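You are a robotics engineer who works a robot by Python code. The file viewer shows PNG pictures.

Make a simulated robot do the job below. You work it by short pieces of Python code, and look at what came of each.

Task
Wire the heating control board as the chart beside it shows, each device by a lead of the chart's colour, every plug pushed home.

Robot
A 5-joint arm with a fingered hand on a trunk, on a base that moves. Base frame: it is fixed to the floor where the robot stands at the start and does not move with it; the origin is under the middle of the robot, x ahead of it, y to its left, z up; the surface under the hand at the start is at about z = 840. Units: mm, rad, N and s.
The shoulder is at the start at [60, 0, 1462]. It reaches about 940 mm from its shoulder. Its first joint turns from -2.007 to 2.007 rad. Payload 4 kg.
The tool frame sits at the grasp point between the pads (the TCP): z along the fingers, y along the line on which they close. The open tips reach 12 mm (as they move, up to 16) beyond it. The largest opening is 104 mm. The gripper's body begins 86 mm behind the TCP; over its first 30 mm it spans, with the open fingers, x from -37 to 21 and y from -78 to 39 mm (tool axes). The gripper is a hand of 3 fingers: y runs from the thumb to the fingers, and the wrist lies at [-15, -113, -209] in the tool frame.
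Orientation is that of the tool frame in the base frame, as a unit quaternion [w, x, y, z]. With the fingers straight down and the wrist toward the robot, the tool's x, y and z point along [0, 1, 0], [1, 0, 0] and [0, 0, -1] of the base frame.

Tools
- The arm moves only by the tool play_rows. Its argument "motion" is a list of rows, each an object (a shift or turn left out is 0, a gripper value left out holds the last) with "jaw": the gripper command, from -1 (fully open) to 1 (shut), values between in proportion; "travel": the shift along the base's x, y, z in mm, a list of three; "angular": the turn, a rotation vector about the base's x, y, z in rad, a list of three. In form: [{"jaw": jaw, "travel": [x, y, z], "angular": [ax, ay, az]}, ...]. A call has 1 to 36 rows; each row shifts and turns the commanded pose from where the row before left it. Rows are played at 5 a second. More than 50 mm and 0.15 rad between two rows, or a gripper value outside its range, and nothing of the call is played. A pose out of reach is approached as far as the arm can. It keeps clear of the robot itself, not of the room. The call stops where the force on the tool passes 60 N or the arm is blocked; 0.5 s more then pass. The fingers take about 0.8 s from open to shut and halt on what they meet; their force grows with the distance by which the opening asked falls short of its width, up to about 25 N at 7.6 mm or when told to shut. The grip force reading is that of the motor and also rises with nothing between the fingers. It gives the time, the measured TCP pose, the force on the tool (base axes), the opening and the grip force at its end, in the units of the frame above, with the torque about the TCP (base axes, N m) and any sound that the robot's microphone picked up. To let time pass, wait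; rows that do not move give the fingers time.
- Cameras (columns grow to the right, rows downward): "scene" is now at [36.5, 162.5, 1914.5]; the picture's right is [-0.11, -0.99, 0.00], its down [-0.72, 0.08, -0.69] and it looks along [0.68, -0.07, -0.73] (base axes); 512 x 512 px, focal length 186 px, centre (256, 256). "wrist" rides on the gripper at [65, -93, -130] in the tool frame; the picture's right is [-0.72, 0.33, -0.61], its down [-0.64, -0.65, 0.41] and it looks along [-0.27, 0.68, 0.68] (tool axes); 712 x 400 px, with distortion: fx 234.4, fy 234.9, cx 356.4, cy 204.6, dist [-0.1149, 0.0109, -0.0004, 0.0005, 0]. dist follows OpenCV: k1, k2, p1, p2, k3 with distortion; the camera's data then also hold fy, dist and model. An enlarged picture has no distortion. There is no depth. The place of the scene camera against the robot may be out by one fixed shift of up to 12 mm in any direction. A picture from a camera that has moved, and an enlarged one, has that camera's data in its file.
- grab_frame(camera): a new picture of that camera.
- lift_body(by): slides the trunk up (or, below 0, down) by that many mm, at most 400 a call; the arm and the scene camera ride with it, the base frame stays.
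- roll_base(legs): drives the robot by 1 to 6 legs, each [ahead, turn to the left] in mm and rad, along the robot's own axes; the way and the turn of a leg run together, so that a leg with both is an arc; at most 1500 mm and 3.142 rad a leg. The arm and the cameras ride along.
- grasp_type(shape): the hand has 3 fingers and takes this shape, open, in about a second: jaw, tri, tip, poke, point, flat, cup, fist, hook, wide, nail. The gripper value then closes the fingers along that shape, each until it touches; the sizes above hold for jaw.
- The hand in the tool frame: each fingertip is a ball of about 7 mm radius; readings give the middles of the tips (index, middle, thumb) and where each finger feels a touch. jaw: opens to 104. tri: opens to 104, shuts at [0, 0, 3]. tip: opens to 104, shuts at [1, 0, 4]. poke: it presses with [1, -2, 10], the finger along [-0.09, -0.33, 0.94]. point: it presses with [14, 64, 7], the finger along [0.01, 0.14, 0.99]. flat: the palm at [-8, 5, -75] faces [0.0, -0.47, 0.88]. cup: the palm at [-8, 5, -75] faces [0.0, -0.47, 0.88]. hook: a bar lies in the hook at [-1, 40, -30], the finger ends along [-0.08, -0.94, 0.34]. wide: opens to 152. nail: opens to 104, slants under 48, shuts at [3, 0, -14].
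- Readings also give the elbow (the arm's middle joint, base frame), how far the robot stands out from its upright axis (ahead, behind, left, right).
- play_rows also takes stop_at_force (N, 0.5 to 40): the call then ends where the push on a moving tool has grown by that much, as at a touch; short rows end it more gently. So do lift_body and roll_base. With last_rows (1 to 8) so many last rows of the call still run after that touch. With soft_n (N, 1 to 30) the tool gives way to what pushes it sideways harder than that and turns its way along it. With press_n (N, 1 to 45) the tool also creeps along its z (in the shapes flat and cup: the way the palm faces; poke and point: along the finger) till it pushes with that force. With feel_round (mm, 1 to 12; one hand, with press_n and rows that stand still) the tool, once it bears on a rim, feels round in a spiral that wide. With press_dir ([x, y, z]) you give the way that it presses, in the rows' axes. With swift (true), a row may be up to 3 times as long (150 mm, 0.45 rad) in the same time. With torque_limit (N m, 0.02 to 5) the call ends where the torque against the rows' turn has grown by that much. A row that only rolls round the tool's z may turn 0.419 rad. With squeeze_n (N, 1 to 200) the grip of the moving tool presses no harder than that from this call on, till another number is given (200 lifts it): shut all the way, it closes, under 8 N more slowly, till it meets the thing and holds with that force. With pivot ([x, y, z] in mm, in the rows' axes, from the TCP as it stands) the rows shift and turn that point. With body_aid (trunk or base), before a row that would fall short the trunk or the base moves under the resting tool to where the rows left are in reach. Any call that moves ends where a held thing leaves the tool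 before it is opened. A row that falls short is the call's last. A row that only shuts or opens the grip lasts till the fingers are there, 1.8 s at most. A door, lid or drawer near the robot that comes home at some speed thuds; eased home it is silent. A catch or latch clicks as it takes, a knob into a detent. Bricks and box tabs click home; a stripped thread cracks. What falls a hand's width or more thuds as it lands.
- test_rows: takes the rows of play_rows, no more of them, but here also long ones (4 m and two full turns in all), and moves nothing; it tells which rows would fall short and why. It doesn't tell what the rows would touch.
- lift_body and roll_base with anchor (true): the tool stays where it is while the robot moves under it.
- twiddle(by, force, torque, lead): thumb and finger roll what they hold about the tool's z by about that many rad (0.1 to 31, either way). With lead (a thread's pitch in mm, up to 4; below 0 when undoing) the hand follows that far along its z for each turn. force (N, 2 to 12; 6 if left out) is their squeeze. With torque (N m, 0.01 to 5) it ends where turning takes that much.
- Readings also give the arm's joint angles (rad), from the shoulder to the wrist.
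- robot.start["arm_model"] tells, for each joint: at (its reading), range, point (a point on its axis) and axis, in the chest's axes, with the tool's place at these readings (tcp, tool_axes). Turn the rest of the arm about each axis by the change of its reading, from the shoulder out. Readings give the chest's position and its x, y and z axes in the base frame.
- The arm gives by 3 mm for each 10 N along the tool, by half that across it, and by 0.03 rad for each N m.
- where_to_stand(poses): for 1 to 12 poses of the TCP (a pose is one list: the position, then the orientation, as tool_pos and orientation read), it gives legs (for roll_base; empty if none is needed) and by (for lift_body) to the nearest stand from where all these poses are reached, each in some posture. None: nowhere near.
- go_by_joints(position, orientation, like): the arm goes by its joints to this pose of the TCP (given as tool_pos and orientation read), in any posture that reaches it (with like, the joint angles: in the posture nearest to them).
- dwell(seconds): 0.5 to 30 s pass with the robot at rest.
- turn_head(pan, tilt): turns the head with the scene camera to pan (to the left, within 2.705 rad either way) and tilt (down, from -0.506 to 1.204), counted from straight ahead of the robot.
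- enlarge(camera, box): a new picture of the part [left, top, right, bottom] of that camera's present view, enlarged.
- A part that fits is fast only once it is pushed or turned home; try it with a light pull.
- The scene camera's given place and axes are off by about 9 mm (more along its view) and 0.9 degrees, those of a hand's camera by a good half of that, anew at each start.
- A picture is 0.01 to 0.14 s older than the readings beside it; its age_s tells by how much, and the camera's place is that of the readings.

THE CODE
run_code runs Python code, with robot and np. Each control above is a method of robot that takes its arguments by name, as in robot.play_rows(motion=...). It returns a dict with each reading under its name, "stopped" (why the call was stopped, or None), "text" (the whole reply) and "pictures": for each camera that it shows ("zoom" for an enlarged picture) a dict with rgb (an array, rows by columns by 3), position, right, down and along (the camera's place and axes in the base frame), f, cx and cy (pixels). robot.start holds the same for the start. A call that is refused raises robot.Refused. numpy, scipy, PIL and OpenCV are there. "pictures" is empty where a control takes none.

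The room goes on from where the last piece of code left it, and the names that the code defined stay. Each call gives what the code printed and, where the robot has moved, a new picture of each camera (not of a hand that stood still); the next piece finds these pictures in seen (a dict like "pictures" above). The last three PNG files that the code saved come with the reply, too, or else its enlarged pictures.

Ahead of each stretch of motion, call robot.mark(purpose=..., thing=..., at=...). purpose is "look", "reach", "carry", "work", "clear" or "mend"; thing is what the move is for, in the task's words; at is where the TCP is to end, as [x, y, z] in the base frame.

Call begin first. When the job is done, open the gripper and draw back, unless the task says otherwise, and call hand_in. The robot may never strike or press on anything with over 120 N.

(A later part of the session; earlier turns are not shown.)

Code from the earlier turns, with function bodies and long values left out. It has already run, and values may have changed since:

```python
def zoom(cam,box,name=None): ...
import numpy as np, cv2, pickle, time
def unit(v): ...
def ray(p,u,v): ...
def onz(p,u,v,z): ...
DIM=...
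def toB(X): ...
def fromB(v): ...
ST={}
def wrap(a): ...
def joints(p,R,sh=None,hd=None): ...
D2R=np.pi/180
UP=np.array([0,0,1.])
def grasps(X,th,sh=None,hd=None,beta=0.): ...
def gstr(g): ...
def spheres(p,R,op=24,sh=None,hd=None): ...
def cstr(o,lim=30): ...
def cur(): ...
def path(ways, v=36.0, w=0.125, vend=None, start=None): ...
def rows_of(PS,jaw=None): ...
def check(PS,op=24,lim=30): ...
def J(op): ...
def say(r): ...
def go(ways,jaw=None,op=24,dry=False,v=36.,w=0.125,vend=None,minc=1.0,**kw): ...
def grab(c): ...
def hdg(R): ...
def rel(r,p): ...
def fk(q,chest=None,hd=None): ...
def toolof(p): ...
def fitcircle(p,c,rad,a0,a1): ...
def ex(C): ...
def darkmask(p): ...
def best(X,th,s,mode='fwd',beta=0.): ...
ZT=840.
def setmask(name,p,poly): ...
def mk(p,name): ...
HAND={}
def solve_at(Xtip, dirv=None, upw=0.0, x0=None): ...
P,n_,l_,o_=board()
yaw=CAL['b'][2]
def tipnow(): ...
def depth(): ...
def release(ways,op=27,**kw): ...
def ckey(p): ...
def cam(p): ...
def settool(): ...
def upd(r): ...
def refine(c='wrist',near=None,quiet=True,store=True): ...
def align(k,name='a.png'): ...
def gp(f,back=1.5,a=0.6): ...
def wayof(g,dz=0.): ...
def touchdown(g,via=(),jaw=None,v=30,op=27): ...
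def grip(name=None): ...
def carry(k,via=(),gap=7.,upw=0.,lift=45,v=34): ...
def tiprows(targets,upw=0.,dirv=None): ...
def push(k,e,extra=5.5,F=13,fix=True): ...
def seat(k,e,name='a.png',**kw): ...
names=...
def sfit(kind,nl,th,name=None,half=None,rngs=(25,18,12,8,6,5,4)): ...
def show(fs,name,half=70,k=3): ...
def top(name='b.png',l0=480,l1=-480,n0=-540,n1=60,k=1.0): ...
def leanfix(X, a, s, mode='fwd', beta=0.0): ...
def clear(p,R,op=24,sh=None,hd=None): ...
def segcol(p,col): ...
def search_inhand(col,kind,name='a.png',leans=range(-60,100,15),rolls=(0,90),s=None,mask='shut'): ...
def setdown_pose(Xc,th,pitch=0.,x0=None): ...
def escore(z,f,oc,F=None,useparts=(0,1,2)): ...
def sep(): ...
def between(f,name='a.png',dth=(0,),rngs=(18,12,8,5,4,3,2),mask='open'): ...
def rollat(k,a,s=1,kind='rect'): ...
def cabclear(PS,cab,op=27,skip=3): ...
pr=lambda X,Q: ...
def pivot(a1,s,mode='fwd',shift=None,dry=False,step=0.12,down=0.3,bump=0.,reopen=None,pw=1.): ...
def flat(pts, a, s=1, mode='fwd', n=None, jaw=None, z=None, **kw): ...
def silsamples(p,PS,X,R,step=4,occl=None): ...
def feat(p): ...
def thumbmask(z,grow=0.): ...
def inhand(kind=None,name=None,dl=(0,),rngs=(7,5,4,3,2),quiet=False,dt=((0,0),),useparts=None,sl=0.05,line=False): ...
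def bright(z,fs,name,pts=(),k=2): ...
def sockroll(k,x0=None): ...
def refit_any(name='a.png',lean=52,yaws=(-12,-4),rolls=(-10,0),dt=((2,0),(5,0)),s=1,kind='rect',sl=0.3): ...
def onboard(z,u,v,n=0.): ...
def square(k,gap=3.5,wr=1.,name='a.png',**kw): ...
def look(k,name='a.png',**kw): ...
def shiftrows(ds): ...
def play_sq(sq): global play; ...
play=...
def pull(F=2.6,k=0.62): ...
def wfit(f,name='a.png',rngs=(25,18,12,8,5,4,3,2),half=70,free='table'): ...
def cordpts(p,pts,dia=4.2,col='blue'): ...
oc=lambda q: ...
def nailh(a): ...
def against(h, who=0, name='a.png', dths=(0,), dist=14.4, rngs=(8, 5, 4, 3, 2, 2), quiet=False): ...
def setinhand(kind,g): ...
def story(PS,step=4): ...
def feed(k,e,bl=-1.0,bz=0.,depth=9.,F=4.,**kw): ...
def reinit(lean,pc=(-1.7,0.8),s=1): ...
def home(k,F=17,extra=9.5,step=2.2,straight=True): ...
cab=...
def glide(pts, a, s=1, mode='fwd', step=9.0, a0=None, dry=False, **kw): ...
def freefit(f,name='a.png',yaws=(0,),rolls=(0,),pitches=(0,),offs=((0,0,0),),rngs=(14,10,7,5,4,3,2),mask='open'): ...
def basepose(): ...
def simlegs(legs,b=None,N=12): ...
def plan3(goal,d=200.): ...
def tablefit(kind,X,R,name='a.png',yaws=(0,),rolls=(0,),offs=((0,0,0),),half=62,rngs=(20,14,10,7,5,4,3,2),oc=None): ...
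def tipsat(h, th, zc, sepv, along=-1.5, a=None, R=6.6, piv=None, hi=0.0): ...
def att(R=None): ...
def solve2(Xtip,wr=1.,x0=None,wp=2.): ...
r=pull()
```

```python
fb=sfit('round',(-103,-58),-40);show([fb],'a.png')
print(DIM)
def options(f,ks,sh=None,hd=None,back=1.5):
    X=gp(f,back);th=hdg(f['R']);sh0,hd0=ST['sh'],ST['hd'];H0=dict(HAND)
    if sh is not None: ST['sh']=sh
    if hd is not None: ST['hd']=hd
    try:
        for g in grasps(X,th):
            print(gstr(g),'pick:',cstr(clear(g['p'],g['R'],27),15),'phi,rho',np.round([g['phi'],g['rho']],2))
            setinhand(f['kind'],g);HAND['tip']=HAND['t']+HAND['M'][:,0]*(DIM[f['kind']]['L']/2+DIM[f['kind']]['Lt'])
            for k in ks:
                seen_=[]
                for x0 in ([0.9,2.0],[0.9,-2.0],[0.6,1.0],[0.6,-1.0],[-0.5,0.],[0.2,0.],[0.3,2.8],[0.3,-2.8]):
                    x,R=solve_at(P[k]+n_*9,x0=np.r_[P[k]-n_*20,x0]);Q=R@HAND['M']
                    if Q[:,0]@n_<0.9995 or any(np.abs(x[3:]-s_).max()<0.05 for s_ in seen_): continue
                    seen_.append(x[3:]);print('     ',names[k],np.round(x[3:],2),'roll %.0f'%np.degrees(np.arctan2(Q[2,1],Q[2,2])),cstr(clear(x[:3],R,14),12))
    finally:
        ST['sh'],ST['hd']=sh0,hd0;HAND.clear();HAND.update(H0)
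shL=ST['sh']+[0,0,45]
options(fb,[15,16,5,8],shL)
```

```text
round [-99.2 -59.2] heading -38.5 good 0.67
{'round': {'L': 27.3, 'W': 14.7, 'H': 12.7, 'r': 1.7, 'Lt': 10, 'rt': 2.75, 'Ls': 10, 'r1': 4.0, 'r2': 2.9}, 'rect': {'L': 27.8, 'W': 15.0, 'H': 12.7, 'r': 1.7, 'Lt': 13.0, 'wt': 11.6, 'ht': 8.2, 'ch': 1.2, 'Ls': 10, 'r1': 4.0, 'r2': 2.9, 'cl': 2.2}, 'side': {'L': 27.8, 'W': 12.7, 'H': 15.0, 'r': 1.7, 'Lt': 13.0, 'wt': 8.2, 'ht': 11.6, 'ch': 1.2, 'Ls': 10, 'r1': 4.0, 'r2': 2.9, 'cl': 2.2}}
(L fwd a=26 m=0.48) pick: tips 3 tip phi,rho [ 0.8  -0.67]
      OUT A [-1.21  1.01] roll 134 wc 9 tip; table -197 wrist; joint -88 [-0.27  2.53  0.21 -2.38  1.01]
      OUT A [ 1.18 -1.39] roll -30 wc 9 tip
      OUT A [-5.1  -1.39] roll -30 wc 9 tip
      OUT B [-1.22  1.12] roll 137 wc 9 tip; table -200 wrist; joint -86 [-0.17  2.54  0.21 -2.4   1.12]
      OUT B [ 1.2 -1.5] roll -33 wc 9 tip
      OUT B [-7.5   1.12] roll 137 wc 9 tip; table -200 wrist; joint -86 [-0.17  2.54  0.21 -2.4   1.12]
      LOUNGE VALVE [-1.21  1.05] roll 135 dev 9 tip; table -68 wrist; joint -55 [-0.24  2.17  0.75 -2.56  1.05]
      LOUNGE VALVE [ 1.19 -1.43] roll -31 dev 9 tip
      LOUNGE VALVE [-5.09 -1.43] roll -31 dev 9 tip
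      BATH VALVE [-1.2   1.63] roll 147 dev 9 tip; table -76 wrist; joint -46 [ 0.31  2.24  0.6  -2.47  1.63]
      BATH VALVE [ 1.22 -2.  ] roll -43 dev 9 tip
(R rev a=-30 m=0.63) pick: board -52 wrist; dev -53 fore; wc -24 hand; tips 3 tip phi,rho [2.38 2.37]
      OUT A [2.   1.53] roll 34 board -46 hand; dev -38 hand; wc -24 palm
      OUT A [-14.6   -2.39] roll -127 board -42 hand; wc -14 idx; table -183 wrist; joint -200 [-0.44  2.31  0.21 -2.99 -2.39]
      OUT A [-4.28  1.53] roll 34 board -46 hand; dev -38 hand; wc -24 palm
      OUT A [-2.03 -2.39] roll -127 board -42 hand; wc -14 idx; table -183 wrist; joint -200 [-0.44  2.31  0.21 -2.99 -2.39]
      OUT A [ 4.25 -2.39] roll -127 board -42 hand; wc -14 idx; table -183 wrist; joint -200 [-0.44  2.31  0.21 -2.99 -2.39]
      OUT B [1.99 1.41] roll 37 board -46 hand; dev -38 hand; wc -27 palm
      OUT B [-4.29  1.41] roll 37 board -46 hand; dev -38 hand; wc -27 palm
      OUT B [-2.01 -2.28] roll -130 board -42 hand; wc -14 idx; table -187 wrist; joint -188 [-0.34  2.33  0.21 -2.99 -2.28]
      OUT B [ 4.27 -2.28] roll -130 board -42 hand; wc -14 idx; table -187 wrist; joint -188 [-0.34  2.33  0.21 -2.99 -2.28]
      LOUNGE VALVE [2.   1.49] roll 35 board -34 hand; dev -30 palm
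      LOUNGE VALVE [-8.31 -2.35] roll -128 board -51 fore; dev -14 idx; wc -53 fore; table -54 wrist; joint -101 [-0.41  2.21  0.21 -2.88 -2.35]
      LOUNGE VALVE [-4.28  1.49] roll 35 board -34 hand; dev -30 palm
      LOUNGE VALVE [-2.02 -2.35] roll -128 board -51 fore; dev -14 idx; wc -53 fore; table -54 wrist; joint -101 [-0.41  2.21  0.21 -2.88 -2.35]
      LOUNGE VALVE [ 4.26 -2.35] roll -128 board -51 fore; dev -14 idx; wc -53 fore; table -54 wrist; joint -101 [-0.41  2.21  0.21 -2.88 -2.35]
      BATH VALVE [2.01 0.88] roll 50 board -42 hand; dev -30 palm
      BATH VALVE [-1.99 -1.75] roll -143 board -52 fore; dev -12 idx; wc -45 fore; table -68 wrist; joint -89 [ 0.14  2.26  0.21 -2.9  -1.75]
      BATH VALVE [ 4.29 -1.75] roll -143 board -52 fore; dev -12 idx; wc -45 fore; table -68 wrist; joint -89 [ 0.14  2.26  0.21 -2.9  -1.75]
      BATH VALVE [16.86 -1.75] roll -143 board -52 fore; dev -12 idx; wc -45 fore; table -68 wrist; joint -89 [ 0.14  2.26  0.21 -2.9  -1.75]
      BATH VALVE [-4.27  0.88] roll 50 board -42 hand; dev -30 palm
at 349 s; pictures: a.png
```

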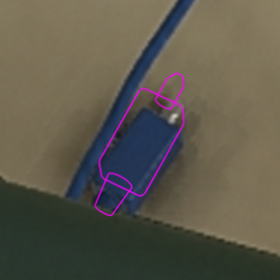

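```python
import inspect
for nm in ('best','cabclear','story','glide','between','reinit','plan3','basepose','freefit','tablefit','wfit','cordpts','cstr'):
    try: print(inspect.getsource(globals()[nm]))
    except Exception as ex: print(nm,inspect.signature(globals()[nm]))
print(np.round(toB(cab)) if np.ndim(cab)==2 else [np.round(toB(np.array(c))) for c in cab])
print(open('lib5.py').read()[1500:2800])
```

```text
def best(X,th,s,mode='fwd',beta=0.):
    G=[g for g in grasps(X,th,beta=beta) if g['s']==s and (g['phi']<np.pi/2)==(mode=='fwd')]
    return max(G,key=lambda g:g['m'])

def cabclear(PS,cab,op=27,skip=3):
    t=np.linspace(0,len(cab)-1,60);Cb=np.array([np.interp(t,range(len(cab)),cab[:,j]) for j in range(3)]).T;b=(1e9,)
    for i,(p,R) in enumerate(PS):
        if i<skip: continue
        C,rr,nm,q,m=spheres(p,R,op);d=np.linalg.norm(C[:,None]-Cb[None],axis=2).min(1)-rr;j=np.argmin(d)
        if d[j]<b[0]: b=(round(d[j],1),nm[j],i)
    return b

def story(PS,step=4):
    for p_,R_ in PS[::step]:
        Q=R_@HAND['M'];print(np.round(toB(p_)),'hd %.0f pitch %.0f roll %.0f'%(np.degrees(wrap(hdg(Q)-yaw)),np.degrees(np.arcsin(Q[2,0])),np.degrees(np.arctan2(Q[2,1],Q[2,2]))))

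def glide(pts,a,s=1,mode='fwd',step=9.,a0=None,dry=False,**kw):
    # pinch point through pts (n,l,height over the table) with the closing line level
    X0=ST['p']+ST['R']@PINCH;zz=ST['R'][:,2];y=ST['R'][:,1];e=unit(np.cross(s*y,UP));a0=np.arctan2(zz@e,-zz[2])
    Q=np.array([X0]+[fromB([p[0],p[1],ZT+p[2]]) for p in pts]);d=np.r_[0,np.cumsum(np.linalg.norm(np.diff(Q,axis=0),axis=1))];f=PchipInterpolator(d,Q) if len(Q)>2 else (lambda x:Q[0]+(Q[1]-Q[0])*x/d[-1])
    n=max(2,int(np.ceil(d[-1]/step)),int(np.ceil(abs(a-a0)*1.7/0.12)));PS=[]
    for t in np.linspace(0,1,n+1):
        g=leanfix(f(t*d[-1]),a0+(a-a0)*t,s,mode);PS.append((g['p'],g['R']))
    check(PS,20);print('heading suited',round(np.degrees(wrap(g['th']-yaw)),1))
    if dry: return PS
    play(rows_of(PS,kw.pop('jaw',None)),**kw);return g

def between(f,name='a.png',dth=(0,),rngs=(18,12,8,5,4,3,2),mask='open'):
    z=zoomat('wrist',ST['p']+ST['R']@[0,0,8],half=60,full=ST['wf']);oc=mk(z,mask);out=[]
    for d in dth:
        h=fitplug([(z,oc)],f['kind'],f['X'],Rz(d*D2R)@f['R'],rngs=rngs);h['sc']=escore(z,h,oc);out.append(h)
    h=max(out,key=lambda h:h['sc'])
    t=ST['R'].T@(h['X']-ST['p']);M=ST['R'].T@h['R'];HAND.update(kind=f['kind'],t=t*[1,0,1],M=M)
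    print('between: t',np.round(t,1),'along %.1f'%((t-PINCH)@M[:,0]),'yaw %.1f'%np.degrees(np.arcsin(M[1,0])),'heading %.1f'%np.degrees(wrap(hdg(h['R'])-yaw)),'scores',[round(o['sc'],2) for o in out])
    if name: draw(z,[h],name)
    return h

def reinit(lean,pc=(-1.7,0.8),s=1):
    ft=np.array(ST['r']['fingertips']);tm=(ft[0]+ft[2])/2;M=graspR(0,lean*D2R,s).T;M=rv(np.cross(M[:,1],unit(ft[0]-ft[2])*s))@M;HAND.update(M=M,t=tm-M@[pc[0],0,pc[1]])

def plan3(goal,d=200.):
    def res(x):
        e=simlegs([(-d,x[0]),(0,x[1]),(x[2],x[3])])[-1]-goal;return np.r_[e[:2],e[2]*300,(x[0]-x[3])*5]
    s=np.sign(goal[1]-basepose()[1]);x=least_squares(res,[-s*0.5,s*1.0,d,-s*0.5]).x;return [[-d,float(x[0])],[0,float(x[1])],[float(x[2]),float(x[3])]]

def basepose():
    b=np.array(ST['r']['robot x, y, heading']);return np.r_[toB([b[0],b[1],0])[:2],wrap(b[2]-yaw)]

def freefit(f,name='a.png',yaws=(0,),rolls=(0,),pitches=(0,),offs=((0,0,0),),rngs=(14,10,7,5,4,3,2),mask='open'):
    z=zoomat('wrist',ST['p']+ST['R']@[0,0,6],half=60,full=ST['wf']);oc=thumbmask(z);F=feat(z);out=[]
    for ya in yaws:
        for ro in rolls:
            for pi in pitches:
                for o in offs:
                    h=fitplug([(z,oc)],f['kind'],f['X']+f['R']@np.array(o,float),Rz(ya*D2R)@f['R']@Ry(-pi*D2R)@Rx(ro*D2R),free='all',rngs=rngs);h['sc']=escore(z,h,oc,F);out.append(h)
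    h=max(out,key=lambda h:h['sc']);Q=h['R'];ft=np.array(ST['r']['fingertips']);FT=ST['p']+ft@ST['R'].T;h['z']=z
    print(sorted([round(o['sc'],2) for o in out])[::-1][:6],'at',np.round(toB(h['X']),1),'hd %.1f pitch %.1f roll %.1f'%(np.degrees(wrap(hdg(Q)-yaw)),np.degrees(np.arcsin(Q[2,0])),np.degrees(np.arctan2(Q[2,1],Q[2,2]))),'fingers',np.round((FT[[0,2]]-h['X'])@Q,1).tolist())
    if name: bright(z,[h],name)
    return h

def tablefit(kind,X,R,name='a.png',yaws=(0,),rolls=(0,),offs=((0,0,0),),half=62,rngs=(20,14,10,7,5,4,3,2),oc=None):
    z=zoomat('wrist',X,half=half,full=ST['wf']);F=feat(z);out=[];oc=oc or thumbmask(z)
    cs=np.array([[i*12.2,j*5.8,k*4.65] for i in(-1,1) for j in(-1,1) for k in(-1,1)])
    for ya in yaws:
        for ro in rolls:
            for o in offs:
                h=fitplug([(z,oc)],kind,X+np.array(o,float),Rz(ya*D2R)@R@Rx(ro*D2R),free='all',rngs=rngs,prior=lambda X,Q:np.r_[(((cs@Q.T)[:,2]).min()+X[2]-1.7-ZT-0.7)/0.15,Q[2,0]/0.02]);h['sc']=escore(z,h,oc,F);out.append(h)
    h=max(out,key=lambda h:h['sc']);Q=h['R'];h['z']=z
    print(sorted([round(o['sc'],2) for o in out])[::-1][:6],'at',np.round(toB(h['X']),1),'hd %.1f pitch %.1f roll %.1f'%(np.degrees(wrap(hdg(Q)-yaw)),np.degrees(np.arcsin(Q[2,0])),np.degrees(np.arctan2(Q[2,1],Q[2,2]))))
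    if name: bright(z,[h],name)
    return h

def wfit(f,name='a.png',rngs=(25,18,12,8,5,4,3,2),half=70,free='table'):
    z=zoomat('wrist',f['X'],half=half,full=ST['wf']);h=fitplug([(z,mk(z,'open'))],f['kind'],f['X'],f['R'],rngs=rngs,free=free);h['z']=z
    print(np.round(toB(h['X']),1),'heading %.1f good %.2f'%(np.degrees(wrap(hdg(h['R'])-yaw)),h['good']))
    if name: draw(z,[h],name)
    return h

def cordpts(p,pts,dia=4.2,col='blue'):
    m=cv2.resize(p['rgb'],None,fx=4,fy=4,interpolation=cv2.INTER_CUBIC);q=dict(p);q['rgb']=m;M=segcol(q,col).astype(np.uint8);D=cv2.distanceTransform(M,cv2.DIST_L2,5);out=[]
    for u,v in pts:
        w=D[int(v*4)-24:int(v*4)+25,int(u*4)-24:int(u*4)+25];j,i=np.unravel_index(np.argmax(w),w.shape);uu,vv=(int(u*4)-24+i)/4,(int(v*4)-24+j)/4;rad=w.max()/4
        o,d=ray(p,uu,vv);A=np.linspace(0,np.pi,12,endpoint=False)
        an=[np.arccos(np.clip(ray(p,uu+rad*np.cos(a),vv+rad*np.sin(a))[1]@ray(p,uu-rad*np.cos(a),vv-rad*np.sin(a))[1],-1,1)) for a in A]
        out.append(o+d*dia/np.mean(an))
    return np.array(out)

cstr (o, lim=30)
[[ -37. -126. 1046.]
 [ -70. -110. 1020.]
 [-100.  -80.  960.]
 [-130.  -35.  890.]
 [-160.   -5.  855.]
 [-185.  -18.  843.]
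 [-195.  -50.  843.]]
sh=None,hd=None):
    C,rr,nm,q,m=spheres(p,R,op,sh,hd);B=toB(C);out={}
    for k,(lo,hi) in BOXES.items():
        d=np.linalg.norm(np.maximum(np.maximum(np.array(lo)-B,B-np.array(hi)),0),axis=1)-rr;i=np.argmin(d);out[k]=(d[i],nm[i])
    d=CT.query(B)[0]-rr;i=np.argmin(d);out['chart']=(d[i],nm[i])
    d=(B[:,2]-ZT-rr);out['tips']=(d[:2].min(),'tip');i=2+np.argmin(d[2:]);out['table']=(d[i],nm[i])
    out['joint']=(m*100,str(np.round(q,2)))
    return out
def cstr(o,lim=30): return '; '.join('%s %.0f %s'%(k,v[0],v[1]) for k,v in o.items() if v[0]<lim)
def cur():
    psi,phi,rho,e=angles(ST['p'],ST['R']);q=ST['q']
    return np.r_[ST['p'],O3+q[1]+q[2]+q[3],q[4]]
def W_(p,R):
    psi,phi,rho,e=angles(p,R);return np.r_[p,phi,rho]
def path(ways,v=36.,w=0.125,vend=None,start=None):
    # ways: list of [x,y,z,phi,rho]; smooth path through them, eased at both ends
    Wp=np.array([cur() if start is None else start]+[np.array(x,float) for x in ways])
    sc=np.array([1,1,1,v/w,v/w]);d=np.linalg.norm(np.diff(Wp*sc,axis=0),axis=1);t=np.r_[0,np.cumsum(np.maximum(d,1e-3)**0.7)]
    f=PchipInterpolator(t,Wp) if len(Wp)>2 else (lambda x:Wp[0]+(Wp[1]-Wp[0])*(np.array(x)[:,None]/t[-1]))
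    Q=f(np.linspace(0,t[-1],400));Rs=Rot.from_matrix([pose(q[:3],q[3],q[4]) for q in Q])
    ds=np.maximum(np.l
at 349 s; pictures: none, as the robot has not moved
```

```python
def stub(k):
    if k<10: d=[(0,0),(-38,0),(-60,-8),(-80,-40),(-95,-90),(-105,-150)]
    else: d=[(0,0),(-38,0),(-60,-5),(-85,-25),(-110,-60)]
    return np.array([P[k]+n_*a+UP*b for a,b in d])
class stand:
    def __init__(s,n,l,z=1383.5,hd=0.): s.v=(fromB([n,l,z]),yaw+hd)
    def __enter__(s): s.o=(ST['sh'],ST['hd']);ST['sh'],ST['hd']=s.v
    def __exit__(s,*a): ST['sh'],ST['hd']=s.o
for lsh in (-188,-297,-400,-450):
  with stand(-458,lsh):
    print('stand',lsh)
    for k in (1,2,3,4,11,12,14):
        try: g=best(P[k]-n_*16,yaw,1)
        except Exception: print('  ',names[k],'none');continue
        cl={j:cabclear([(g['p'],g['R'])],stub(j),14,0) for j in range(20) if j!=k}
        print('  ',names[k],gstr(g),cstr(clear(g['p'],g['R'],14),12),'|',{names[j]:c[:2] for j,c in cl.items() if c[0]<20},'hallcab',cabclear([(g['p'],g['R'])],cab,14,0)[:2])
```

```text
stand -188
   HALL THERMOSTAT (L fwd a=40 m=0.86) dev 9 tip | {} hallcab (np.float64(296.0), 'cam')
   BATH THERMOSTAT (L fwd a=50 m=0.60) dev 9 tip | {} hallcab (np.float64(216.7), 'cam')
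   KITCHEN THERMOSTAT (L fwd a=69 m=0.44) dev 9 tip | {} hallcab (np.float64(125.9), 'cam')
   LOUNGE THERMOSTAT none
   IN A (L fwd a=56 m=0.80) wc 9 tip | {'BATH THERMOSTAT': (np.float64(-2.2), 'palm'), 'KITCHEN THERMOSTAT': (np.float64(-11.6), 'palm'), 'BOILER': (np.float64(16.3), 'idx'), 'IN B': (np.float64(19.5), 'thb')} hallcab (np.float64(97.9), 'cam')
   IN B (L fwd a=69 m=0.55) wc 9 tip | {'KITCHEN THERMOSTAT': (np.float64(-10.5), 'palm'), 'LOUNGE THERMOSTAT': (np.float64(11.8), 'palm'), 'IN A': (np.float64(8.9), 'idx'), 'IN C': (np.float64(11.3), 'thb')} hallcab (np.float64(37.9), 'cam')
   IN D none
stand -297
   HALL THERMOSTAT (L fwd a=32 m=0.93) dev 9 tip | {} hallcab (np.float64(305.2), 'cam')
   BATH THERMOSTAT (L fwd a=38 m=0.95) dev 9 tip | {} hallcab (np.float64(230.4), 'cam')
   KITCHEN THERMOSTAT (L fwd a=46 m=0.67) dev 9 tip | {} hallcab (np.float64(156.8), 'cam')
   LOUNGE THERMOSTAT (L fwd a=61 m=0.47) dev 9 tip | {} hallcab (np.float64(89.1), 'cam')
   IN A (L fwd a=41 m=1.08) wc 9 tip | {'BATH THERMOSTAT': (np.float64(-3.7), 'palm'), 'KITCHEN THERMOSTAT': (np.float64(-25.2), 'palm')} hallcab (np.float64(122.2), 'cam')
   IN B (L fwd a=47 m=0.93) wc 9 tip | {'KITCHEN THERMOSTAT': (np.float64(-19.5), 'palm'), 'LOUNGE THERMOSTAT': (np.float64(5.3), 'palm')} hallcab (np.float64(78.8), 'cam')
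   IN D (L fwd a=66 m=0.62) wc 9 tip | {'LOUNGE THERMOSTAT': (np.float64(-12.4), 'palm'), 'LOUNGE VALVE': (np.float64(-3.0), 'thb'), 'IN C': (np.float64(10.6), 'idx'), 'OUT A': (np.float64(13.4), 'thb')} hallcab (np.float64(22.6), 'palm')
stand -400
   HALL THERMOSTAT (L fwd a=28 m=0.02) dev 9 tip; joint 2 [-1.02  1.59  0.37  0.4  -0.71] | {} hallcab (np.float64(274.3), 'fore')
   BATH THERMOSTAT (L fwd a=31 m=0.76) dev 9 tip | {} hallcab (np.float64(236.4), 'cam')
   KITCHEN THERMOSTAT (L fwd a=37 m=1.02) dev 9 tip | {} hallcab (np.float64(166.1), 'cam')
   LOUNGE THERMOSTAT (L fwd a=44 m=0.73) dev 9 tip | {} hallcab (np.float64(107.6), 'cam')
   IN A (L fwd a=33 m=0.61) wc 9 tip | {'BATH THERMOSTAT': (np.float64(-1.8), 'palm'), 'KITCHEN THERMOSTAT': (np.float64(-25.4), 'palm')} hallcab (np.float64(133.1), 'cam')
   IN B (L fwd a=37 m=0.99) wc 9 tip | {'KITCHEN THERMOSTAT': (np.float64(-16.9), 'palm'), 'LOUNGE THERMOSTAT': (np.float64(2.5), 'hand')} hallcab (np.float64(90.2), 'cam')
   IN D (L fwd a=46 m=0.94) wc 9 tip | {'LOUNGE THERMOSTAT': (np.float64(-21.5), 'palm'), 'LOUNGE VALVE': (np.float64(-9.7), 'palm')} hallcab (np.float64(31.9), 'cam')
stand -450
   HALL THERMOSTAT (L fwd a=26 m=-0.43) dev 9 tip; joint -43 [-1.05  1.65  0.21  0.51 -0.68] | {} hallcab (np.float64(258.2), 'fore')
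   BATH THERMOSTAT (L fwd a=29 m=0.32) dev 9 tip | {} hallcab (np.float64(238.4), 'cam')
   KITCHEN THERMOSTAT (L fwd a=33 m=1.01) dev 9 tip | {} hallcab (np.float64(168.7), 'cam')
   LOUNGE THERMOSTAT (L fwd a=39 m=0.89) dev 9 tip | {} hallcab (np.float64(112.0), 'cam')
   IN A (L fwd a=31 m=0.21) wc 9 tip | {'BATH THERMOSTAT': (np.float64(-0.7), 'palm'), 'KITCHEN THERMOSTAT': (np.float64(-25.4), 'hand')} hallcab (np.float64(136.1), 'cam')
   IN B (L fwd a=33 m=0.61) wc 9 tip | {'KITCHEN THERMOSTAT': (np.float64(-15.0), 'palm'), 'LOUNGE THERMOSTAT': (np.float64(0.7), 'hand')} hallcab (np.float64(93.6), 'cam')
   IN D (L fwd a=41 m=1.09) wc 9 tip | {'LOUNGE THERMOSTAT': (np.float64(-20.9), 'palm'), 'LOUNGE VALVE': (np.float64(-11.7), 'palm')} hallcab (np.float64(32.9), 'cam')
at 349 s; pictures: none, as the robot has not moved
```

```python
c=cur();w1=c.copy();w1[:3]+=-ST['R'][:,2]*80+UP*16;w1[3]+=0.04
robot.mark(purpose='clear',thing='let go of the yellow plug in the boiler relay',at=[float(x) for x in w1[:3]+UP*45])
r=release([w1],op=27,v=24)
```

```text
rows 6 | dev 12 tip@1; table 9 wrist@2; joint -9 [-0.88  1.7   1.25 -2.1   0.09]@6
t 351.9 stop: None B [ -47.7  332.3 1042.5] F [0.0, -0.8, 0.4] w 26.5 gf 0.0 ['out of reach, approached as far as the arm can: row 5 (row 5: joint 4 at its end (1 is at the shoulder); short by 10.0 mm and 0.0 rad)']
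   miss [12.6 23.5 -8.1]
at 352 s; pictures: scene, wrist
```

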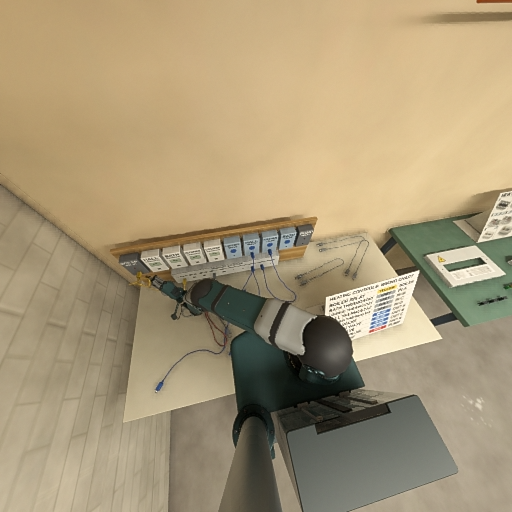

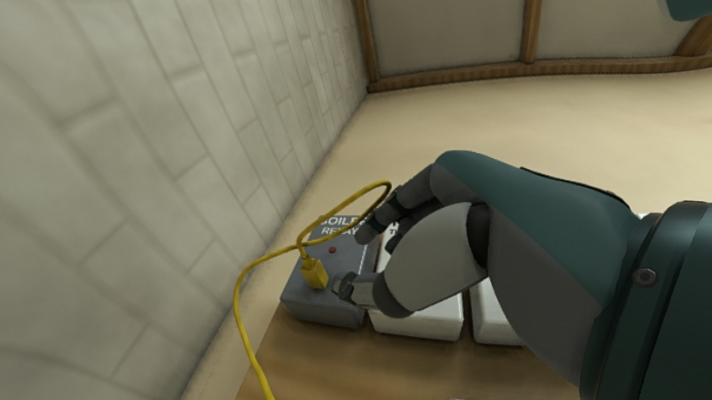

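```python
def release(ways,op=27,back=28,**kw):
    c=cur();b=c.copy();b[:3]+=-ST['R'][:,2]*back
    PS=path([b]+list(ways),**kw);cl=check(PS,op)
    bad={k:x for k,x in cl.items() if x[0]<(1 if k not in('tips','joint') else -1.5)}
    if bad: raise RuntimeError('clearance %s'%bad)
    r=play([{'jaw':J(op)}]+rows_of(PS));print('   miss',np.round(ST['p']-PS[-1][0],1));return r
g=best(gp(fb),hdg(fb['R']),1);print(gstr(g))
c=cur();w1=c.copy();w1[:3]+=-ST['R'][:,2]*38+UP*4;w1[3]+=0.3
w2=np.r_[fromB([-140,190,1030]),0.25,-0.3]
w3=np.r_[fromB([-190,60,960]),g['phi'],g['rho']]
PS=go([w1,w2,w3],dry=True);print(cabclear(PS,cab),cabclear(PS,stub(13)),cabclear(PS,stub(10)))
for p_,R_ in PS[::3]: print(np.round(toB(p_)),np.round(joints(p_,R_)[0],2))
```

```text
(L fwd a=26 m=0.36)
rows 17 | table 25 wrist@1; joint -0 [-0.88  1.72  1.16 -2.01  0.09]@1; trunk 25 cam@17
(np.float64(107.0), 'tip', 17) (np.float64(88.4), 'wrist', 3) (np.float64(90.2), 'thb', 3)
[ -47.  332. 1042.] [-0.88  1.78  1.05 -2.01  0.09]
[ -66.  306. 1042.] [-0.88  1.54  1.51 -1.97  0.09]
[ -99.  260. 1040.] [-0.87  1.3   1.95 -1.83 -0.02]
[-130.  210. 1033.] [-0.87  1.1   2.23 -1.62 -0.23]
[-159.  148. 1015.] [-0.85  0.95  2.42 -1.34 -0.43]
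[-183.   84.  976.] [-0.8   0.94  2.48 -1.13 -0.61]
at 352 s; pictures: none, as the robot has not moved
```

```python
w3=np.r_[fromB([-165,55,945]),g['phi'],g['rho']]
w2=np.r_[fromB([-125,190,1025]),0.25,-0.3]
PS=go([w1,w2,w3],dry=True);print(cabclear(PS,cab),cabclear(PS,stub(13)),cabclear(PS,stub(10)))
robot.mark(purpose='reach',thing='near plug of the second blue lead',at=[float(x) for x in w3[:3]])
r=go([w1,w2,w3],op=27)
refine('wrist');refine('scene')
im=top('b.png',l0=300,l1=-350,n0=-420,n1=60,k=2.0)
```

```text
rows 17 | table 25 wrist@1; joint -0 [-0.88  1.72  1.16 -2.01  0.09]@1
(np.float64(84.7), 'tip', 17) (np.float64(81.0), 'tip', 17) (np.float64(90.4), 'thb', 3)
rows 17 | table 25 wrist@1; joint -0 [-0.88  1.72  1.16 -2.01  0.09]@1
t 355.7 stop: None B [-165.6   54.7  945.6] F [-0.2, -0.5, 0.1] w 26.7 gf 0.0 []
   miss [-1.2 -0.1  0.6] [6. 2. 1.]
wrist refined by [1, 15] [ 0.1 -0.5 -0.1] [-0.9  0.3  0.5] res 0.01
scene refined by [1, 2, 8, 9, 11] [-0.1 -0.1  0.1] [0.1 0.  0.2] res 0.02
at 356 s; pictures: scene, wrist, b.png
```

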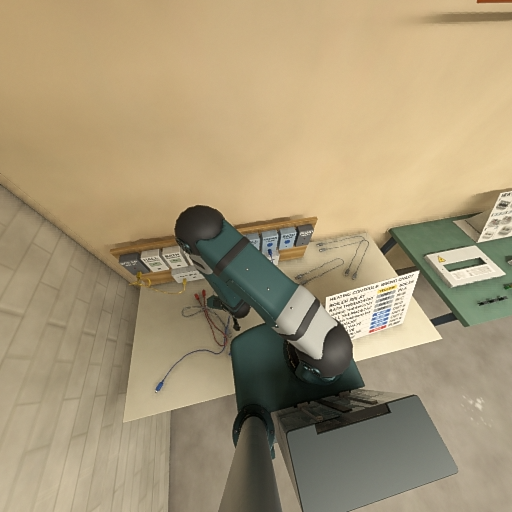

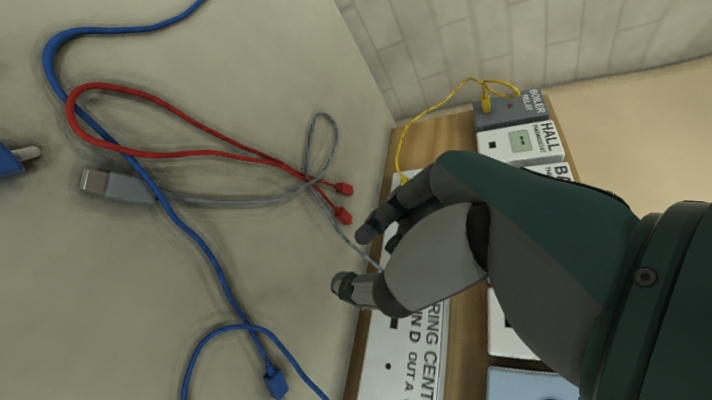

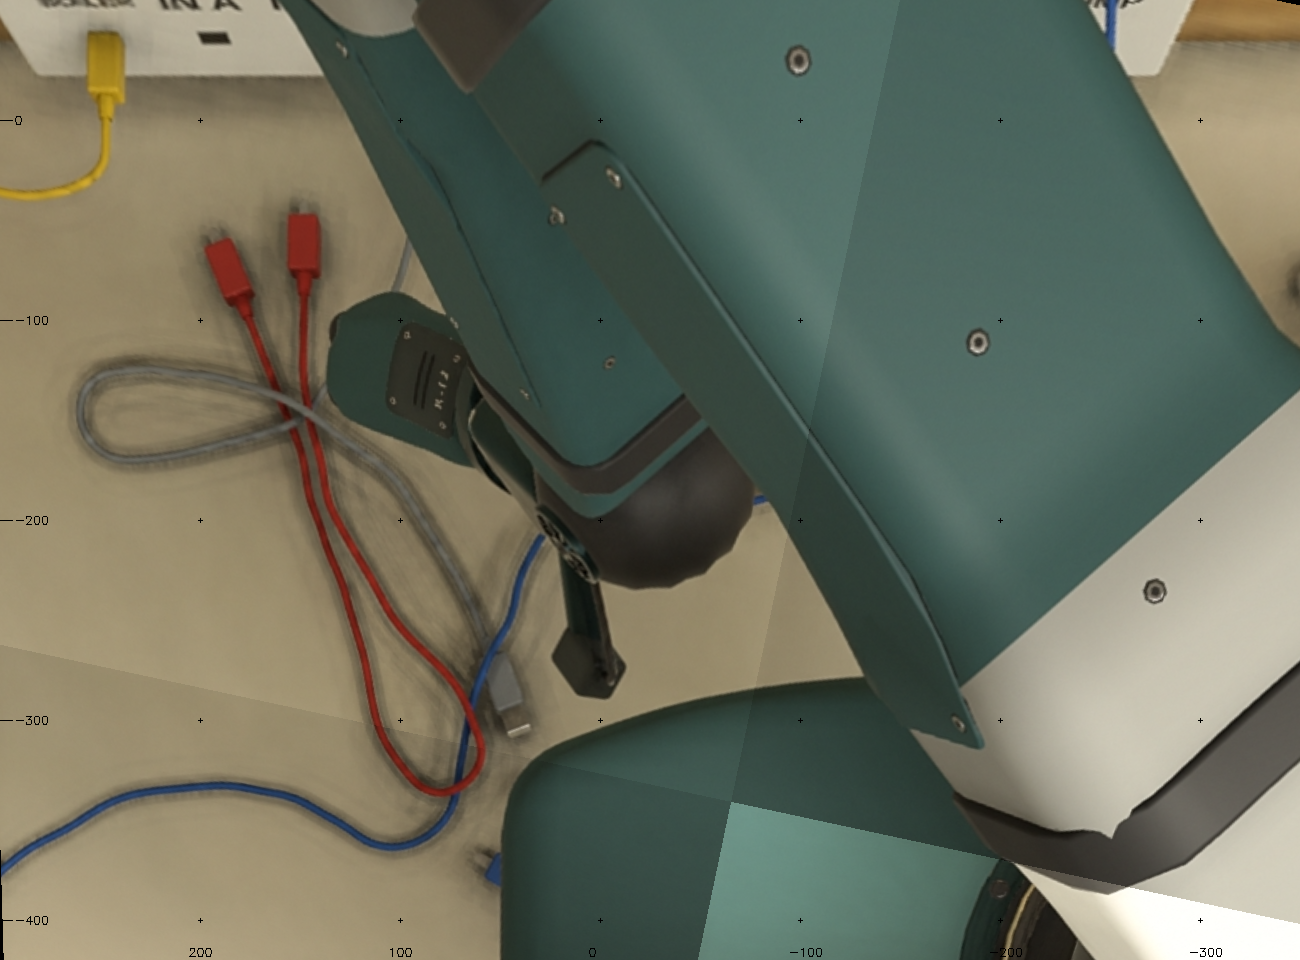

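```python
z=zoom('wrist',[150,270,381,400],'a.png')
pts=[(185,392),(190,365),(205,340),(225,329),(250,327),(275,340),(297,367),(320,393)]
cp_=cordpts(ST['wf'],pts);print(np.round(toB(cp_)))
print(np.round(toB(np.array([onz(ST['wf'],u,v,ZT+2) for u,v in pts]))))
fb2=wfit(fb,'b.png',half=50)
```

```text
[[-189.  -68.  837.]
 [-180.  -53.  818.]
 [-168.  -32.  807.]
 [-168.  -18.  828.]
 [-215.   -3.  923.]
 [-138.  -12.  855.]
 [-115.  -33.  873.]
 [-116.  -48.  912.]]
[[-192.  -65.  842.]
 [-195.  -45.  842.]
 [-190.  -26.  842.]
 [-176.  -16.  842.]
 [-152.  -10.  842.]
 [-117.  -18.  842.]
 [ -74.  -43.  842.]
 [ -19.  -73.  842.]]
[-104.3  -57.1  846.4] heading -45.5 good 0.65
at 356 s; pictures: a.png, b.png
```

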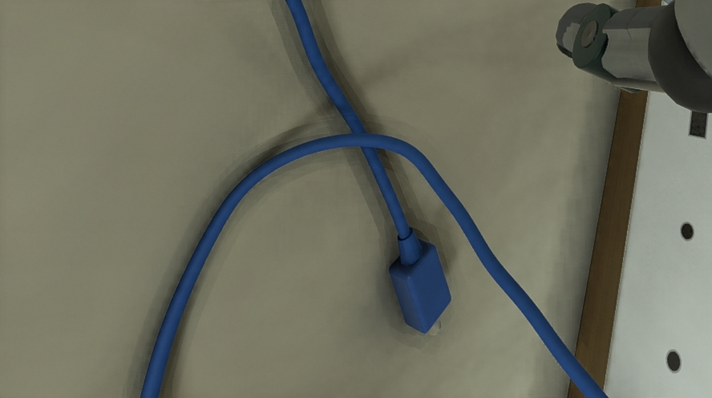

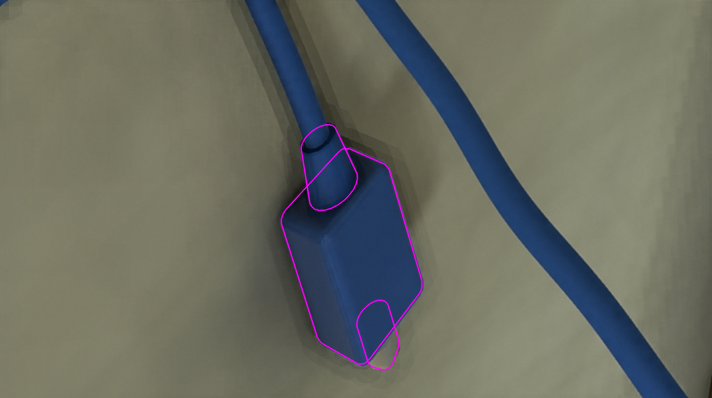

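```python
cs_=cam(grab('scene'))[0];print(np.round(toB(cs_)))
tp=np.array([[4,-127],[-20,-112],[-50,-88],[-80,-59],[-110,-37],[-130,-22]],float)
tt=np.linspace(0,len(tp)-1,200);TP=fromB(np.c_[np.interp(tt,range(len(tp)),tp[:,0]),np.interp(tt,range(len(tp)),tp[:,1]),np.full(200,ZT)])
out=[]
for u,v in [(283,349),(290,358),(297,367),(308,379),(320,393),(326,399)]:
    o,d=ray(ST['wf'],u,v);bb=None
    for T in TP:
        d2=unit(T-cs_);A=np.c_[d,-d2];s=np.linalg.lstsq(A,cs_-o,rcond=None)[0];er=np.linalg.norm(o+d*s[0]-cs_-d2*s[1])
        if bb is None or er<bb[0]: bb=(er,o+d*s[0])
    print((u,v),round(bb[0],1),np.round(toB(bb[1])));out.append(bb[1])
```

```text
[-487.  -39. 1770.]
(283, 349) 4.1 [-144.  -19.  881.]
(290, 358) 1.3 [-151.  -22.  896.]
(297, 367) 0.0 [-152.  -26.  906.]
(308, 379) 0.0 [-149.  -31.  915.]
(320, 393) 0.1 [-142.  -38.  923.]
(326, 399) 0.1 [-141.  -41.  928.]
at 356 s; pictures: none, as the robot has not moved
```

```python
cab=fromB(np.array([[-38,-126,1046],[-90,-110,1020],[-120,-82,985],[-135,-55,945],[-148,-30,912],[-150,-20,885],[-160,-12,860],[-180,-18,843],[-195,-50,843]],float))
g=best(gp(fb2),hdg(fb2['R']),1);print(gstr(g),np.round([g['phi'],g['rho']],2))
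wa=np.r_[fromB([-100,22,925]),g['phi']+0.05,g['rho']-0.15]
wb=np.r_[fromB([-62,-12,893]),g['phi']+0.05,g['rho']-0.15]
wc_=np.r_[fromB([-80,-52,880]),g['phi'],g['rho']]
wd=wayof(g,22)
PS=go([wa,wb,wc_,wd],dry=True,v=26,op=27);print(cabclear(PS,stub(13),skip=0),cabclear(PS,stub(17),skip=0))
t=np.linspace(0,len(cab)-1,80);Cb=np.array([np.interp(t,range(len(cab)),cab[:,j]) for j in range(3)]).T
for p_,R_ in PS:
    C,rr,nm,q,m=spheres(p_,R_,27);d=np.linalg.norm(C[:,None]-Cb[None],axis=2)-rr[:,None];j,i=np.unravel_index(np.argmin(d),d.shape)
    T=(Cb-p_)@R_;sel=[np.argmin(np.abs(T[:,2]-zz)) for zz in (-30,-70,-110)]
    print(np.round(toB(p_)),nm[j],round(d[j,i]),'cord in tool',[np.round(T[s]).astype(int).tolist() for s in sel])
```

```text
(L fwd a=19 m=0.35) [ 0.86 -0.52]
rows 11 | tips 25 tip@11; joint 16 [-0.7   0.99  2.4  -1.   -0.67]@1
(np.float64(29.0), 'idx', 6) (np.float64(48.5), 'tip', 10)
[-167.   55.  945.] tip 68 cord in tool [[-207, -128, -13], [-207, -128, -13], [-207, -128, -13]]
[-156.   51.  944.] tip 62 cord in tool [[-199, -125, -18], [-199, -125, -18], [-199, -125, -18]]
[-139.   44.  940.] tip 53 cord in tool [[-187, -121, -27], [-187, -121, -27], [-187, -121, -27]]
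[-118.   33.  933.] tip 46 cord in tool [[-86, -115, -29], [-171, -116, -41], [-171, -116, -41]]
[-98.  20. 924.] thb 40 cord in tool [[-39, -101, -31], [-157, -109, -57], [-157, -109, -57]]
[-79.   8. 912.] thb 35 cord in tool [[5, -85, -29], [-81, -114, -69], [-145, -104, -76]]
[-63.  -6. 897.] thb 24 cord in tool [[47, -69, -31], [-18, -98, -69], [-136, -98, -96]]
[-66. -27. 887.] thb 3 cord in tool [[60, -50, -31], [3, -72, -70], [-106, -78, -110]]
[-73. -43. 883.] thb -14 cord in tool [[63, -38, -31], [15, -52, -69], [-62, -62, -110]]
[-85. -54. 879.] thb -10 cord in tool [[63, -24, -29], [15, -36, -70], [-50, -44, -109]]
[-98. -55. 877.] palm -7 cord in tool [[54, -14, -31], [8, -25, -70], [-63, -33, -111]]
[-106.  -55.  876.] palm -5 cord in tool [[48, -7, -29], [-2, -20, -71], [-68, -28, -109]]
at 356 s; pictures: none, as the robot has not moved
```

```python
def options(f,ks,back=1.5,gs=None):
    X=gp(f,back);th=hdg(f['R']);H0=dict(HAND)
    try:
        for g in (gs or grasps(X,th)):
            print(gstr(g),'hd %.0f'%np.degrees(wrap(g['th']-yaw)),'pick:',cstr(clear(g['p'],g['R'],27),15),'phi,rho',np.round([g['phi'],g['rho']],2))
            setinhand(f['kind'],g);HAND['tip']=HAND['t']+HAND['M'][:,0]*(DIM[f['kind']]['L']/2+DIM[f['kind']]['Lt'])
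            if g['a']<0: continue
            for k in ks:
                x,R=solve_at(P[k]+n_*9);Q=R@HAND['M'];cl={j:cabclear([(x[:3],R)],stub(j),14,0)[:2] for j in DONE}
                print('     ',names[k],np.round(x[3:],2),'roll %.0f'%np.degrees(np.arctan2(Q[2,1],Q[2,2])),cstr(clear(x[:3],R,14),25),{names[j]:c for j,c in cl.items() if c[0]<15})
    finally: HAND.clear();HAND.update(H0)
DONE=[18,7,17,6,13,10,0]
options(fb2,[15],gs=[leanfix(gp(fb2),a*D2R,1) for a in (19,22,25)])
```

```text
(L fwd a=19 m=0.35) hd -45 pick: tips 3 tip phi,rho [ 0.86 -0.52]
      OUT A [ 1.28 -1.34] roll -32 dev 8 hand; wc 4 mid {}
(L fwd a=22 m=0.35) hd -42 pick: tips 3 tip phi,rho [ 0.83 -0.59]
      OUT A [ 1.24 -1.36] roll -31 dev 15 hand; wc 6 mid {}
(L fwd a=25 m=0.35) hd -39 pick: tips 3 tip phi,rho [ 0.81 -0.66]
      OUT A [ 1.19 -1.39] roll -30 dev 22 hand; wc 9 mid {}
at 356 s; pictures: none, as the robot has not moved
```

```python
g=leanfix(gp(fb2),24*D2R,1)
wd=wayof(g,20)
robot.mark(purpose='reach',thing='near plug of the second blue lead',at=[float(x) for x in g['p']])
r=go([wa,wb,wc_,wd],v=26,op=27,vend=4)
h=between(fb2,'a.png')
```

```text
rows 12 | tips 23 tip@12; joint 16 [-0.7   0.99  2.4  -1.   -0.67]@1
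t 358.5 stop: None B [-104.6  -54.3  873. ] F [0.0, 0.1, -0.8] w 26.7 gf 0.1 []
   miss [ 2.2  0.5 -0.4] [-2. -0.  6.]
between: t [10.4 -0.7 25.3] along -0.7 yaw -6.1 heading -45.4 scores [0.82]
at 359 s; pictures: scene, wrist, a.png
```

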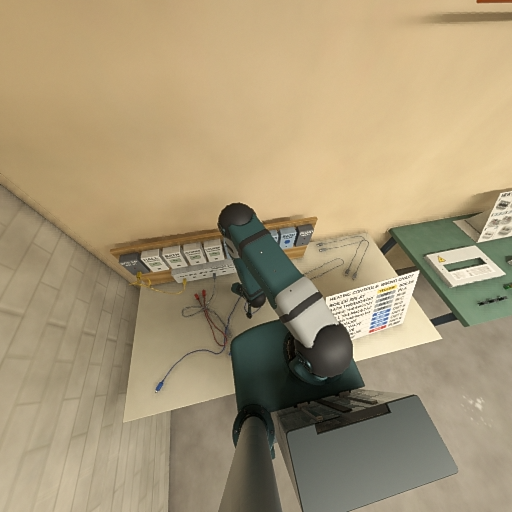

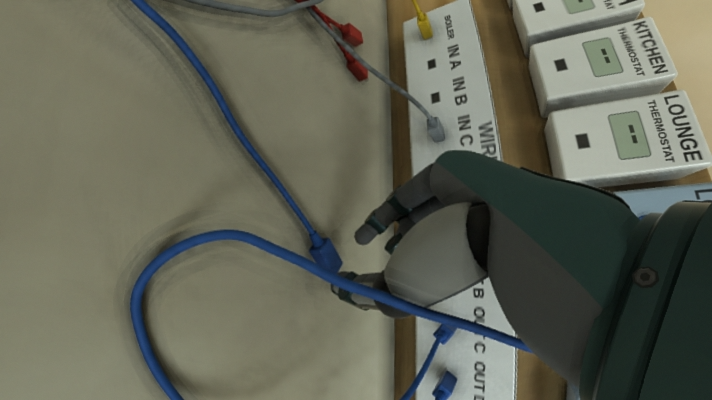

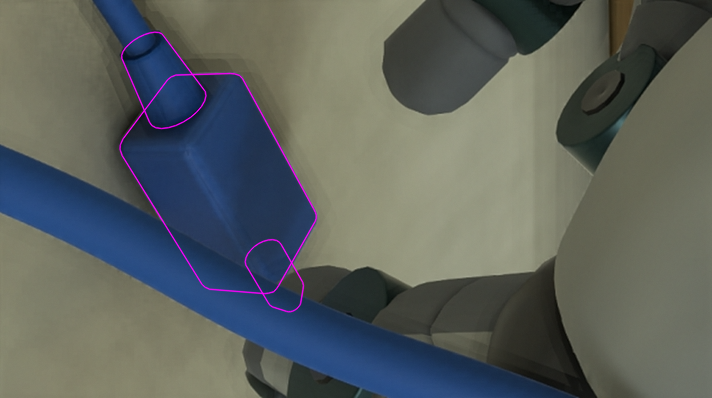

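```python
g=leanfix(gp(h),24*D2R,1)
r=touchdown(g,v=14)
h=between(h,'a.png')
```

```text
rows 3 | tips 6 tip@3; table 21 idx@3
t 359.4 stop: None B [-107.5  -53.9  856.7] F [-0.3, -0.2, 1.0] w 26.7 gf 0.1 []
   miss [-0.8 -0.5  0.9] [-3.  2.  6.]
t 360.9 stop: stopped in row 5: the force on the tool changed by as much as was asked; the commanded pose now lies on the row's line, as far along as the tool got B [-106.7  -53.9  853.9] F [-0.6, 0.0, 1.1] w 26.7 gf 0.1 ['touch: [[2.6, 21.9, 12.7], -, -]']
between: t [-1.1  0.4  8.3] along 2.7 yaw -5.5 heading -44.8 scores [0.92]
at 361 s; pictures: scene, wrist, a.png
```

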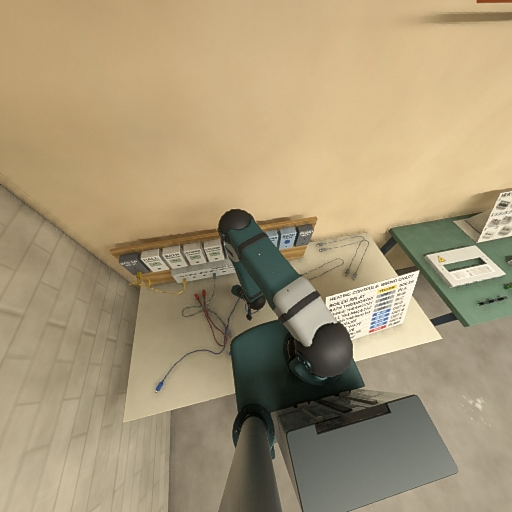

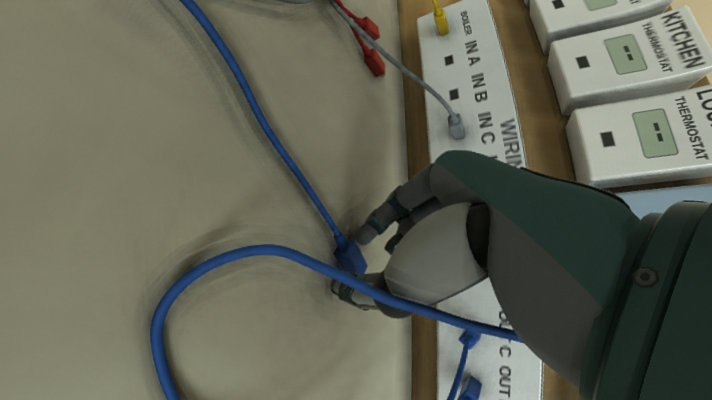

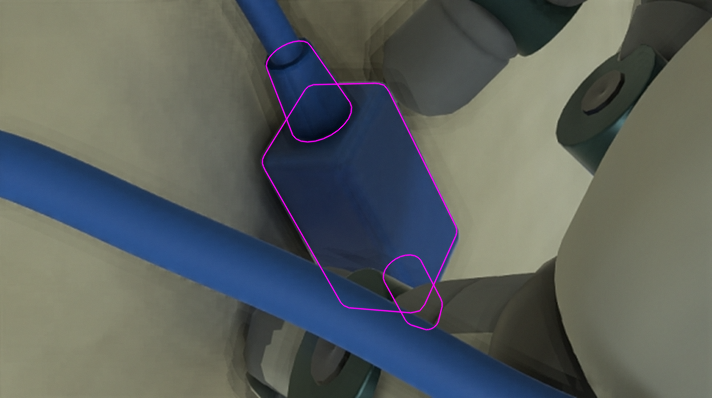

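```python
r=play([{'jaw':1.0}],squeeze_n=200)
DT=globals().get('DT');print(DT)
HAND['kind']='round';reinit(24,pc=(-2.7,2.5));inhand(name='a.png',dt=DT,dl=(-6,0,6));print(ST['r']['fingertips'])
```

```text
t 361.6 stop: None B [-104.8  -51.7  852.1] F [0.3, 0.8, 3.3] w 9.2 gf 1.0 ['mean force: [0.3, 0.48, 1.81]', 'touch: [[1.5, 13.9, 11.3], -, [0.1, -8.8, 3.9]]']
((0, 0), (3, 0), (-3, 0), (0, 1.5), (0, -1.5))
inhand t [ 0.4 -1.1  5.7] pinch at [-0.2  1.7] lean 23.1 yaw -4.3 roll 3.6 off line -2.9 -1.2 sep 27.4 scores [0.49, 0.6, 0.89, 0.76, 0.27, 0.91, 0.62, 0.94, 0.84, 0.21, 0.9, 0.64, 0.94, 0.66, 0.37]
[[0.1, 12.5, 5.2], [-7.5, -4.0, -47.2], [-0.2, -14.8, 2.8]]
at 362 s; pictures: scene, wrist, a.png
```

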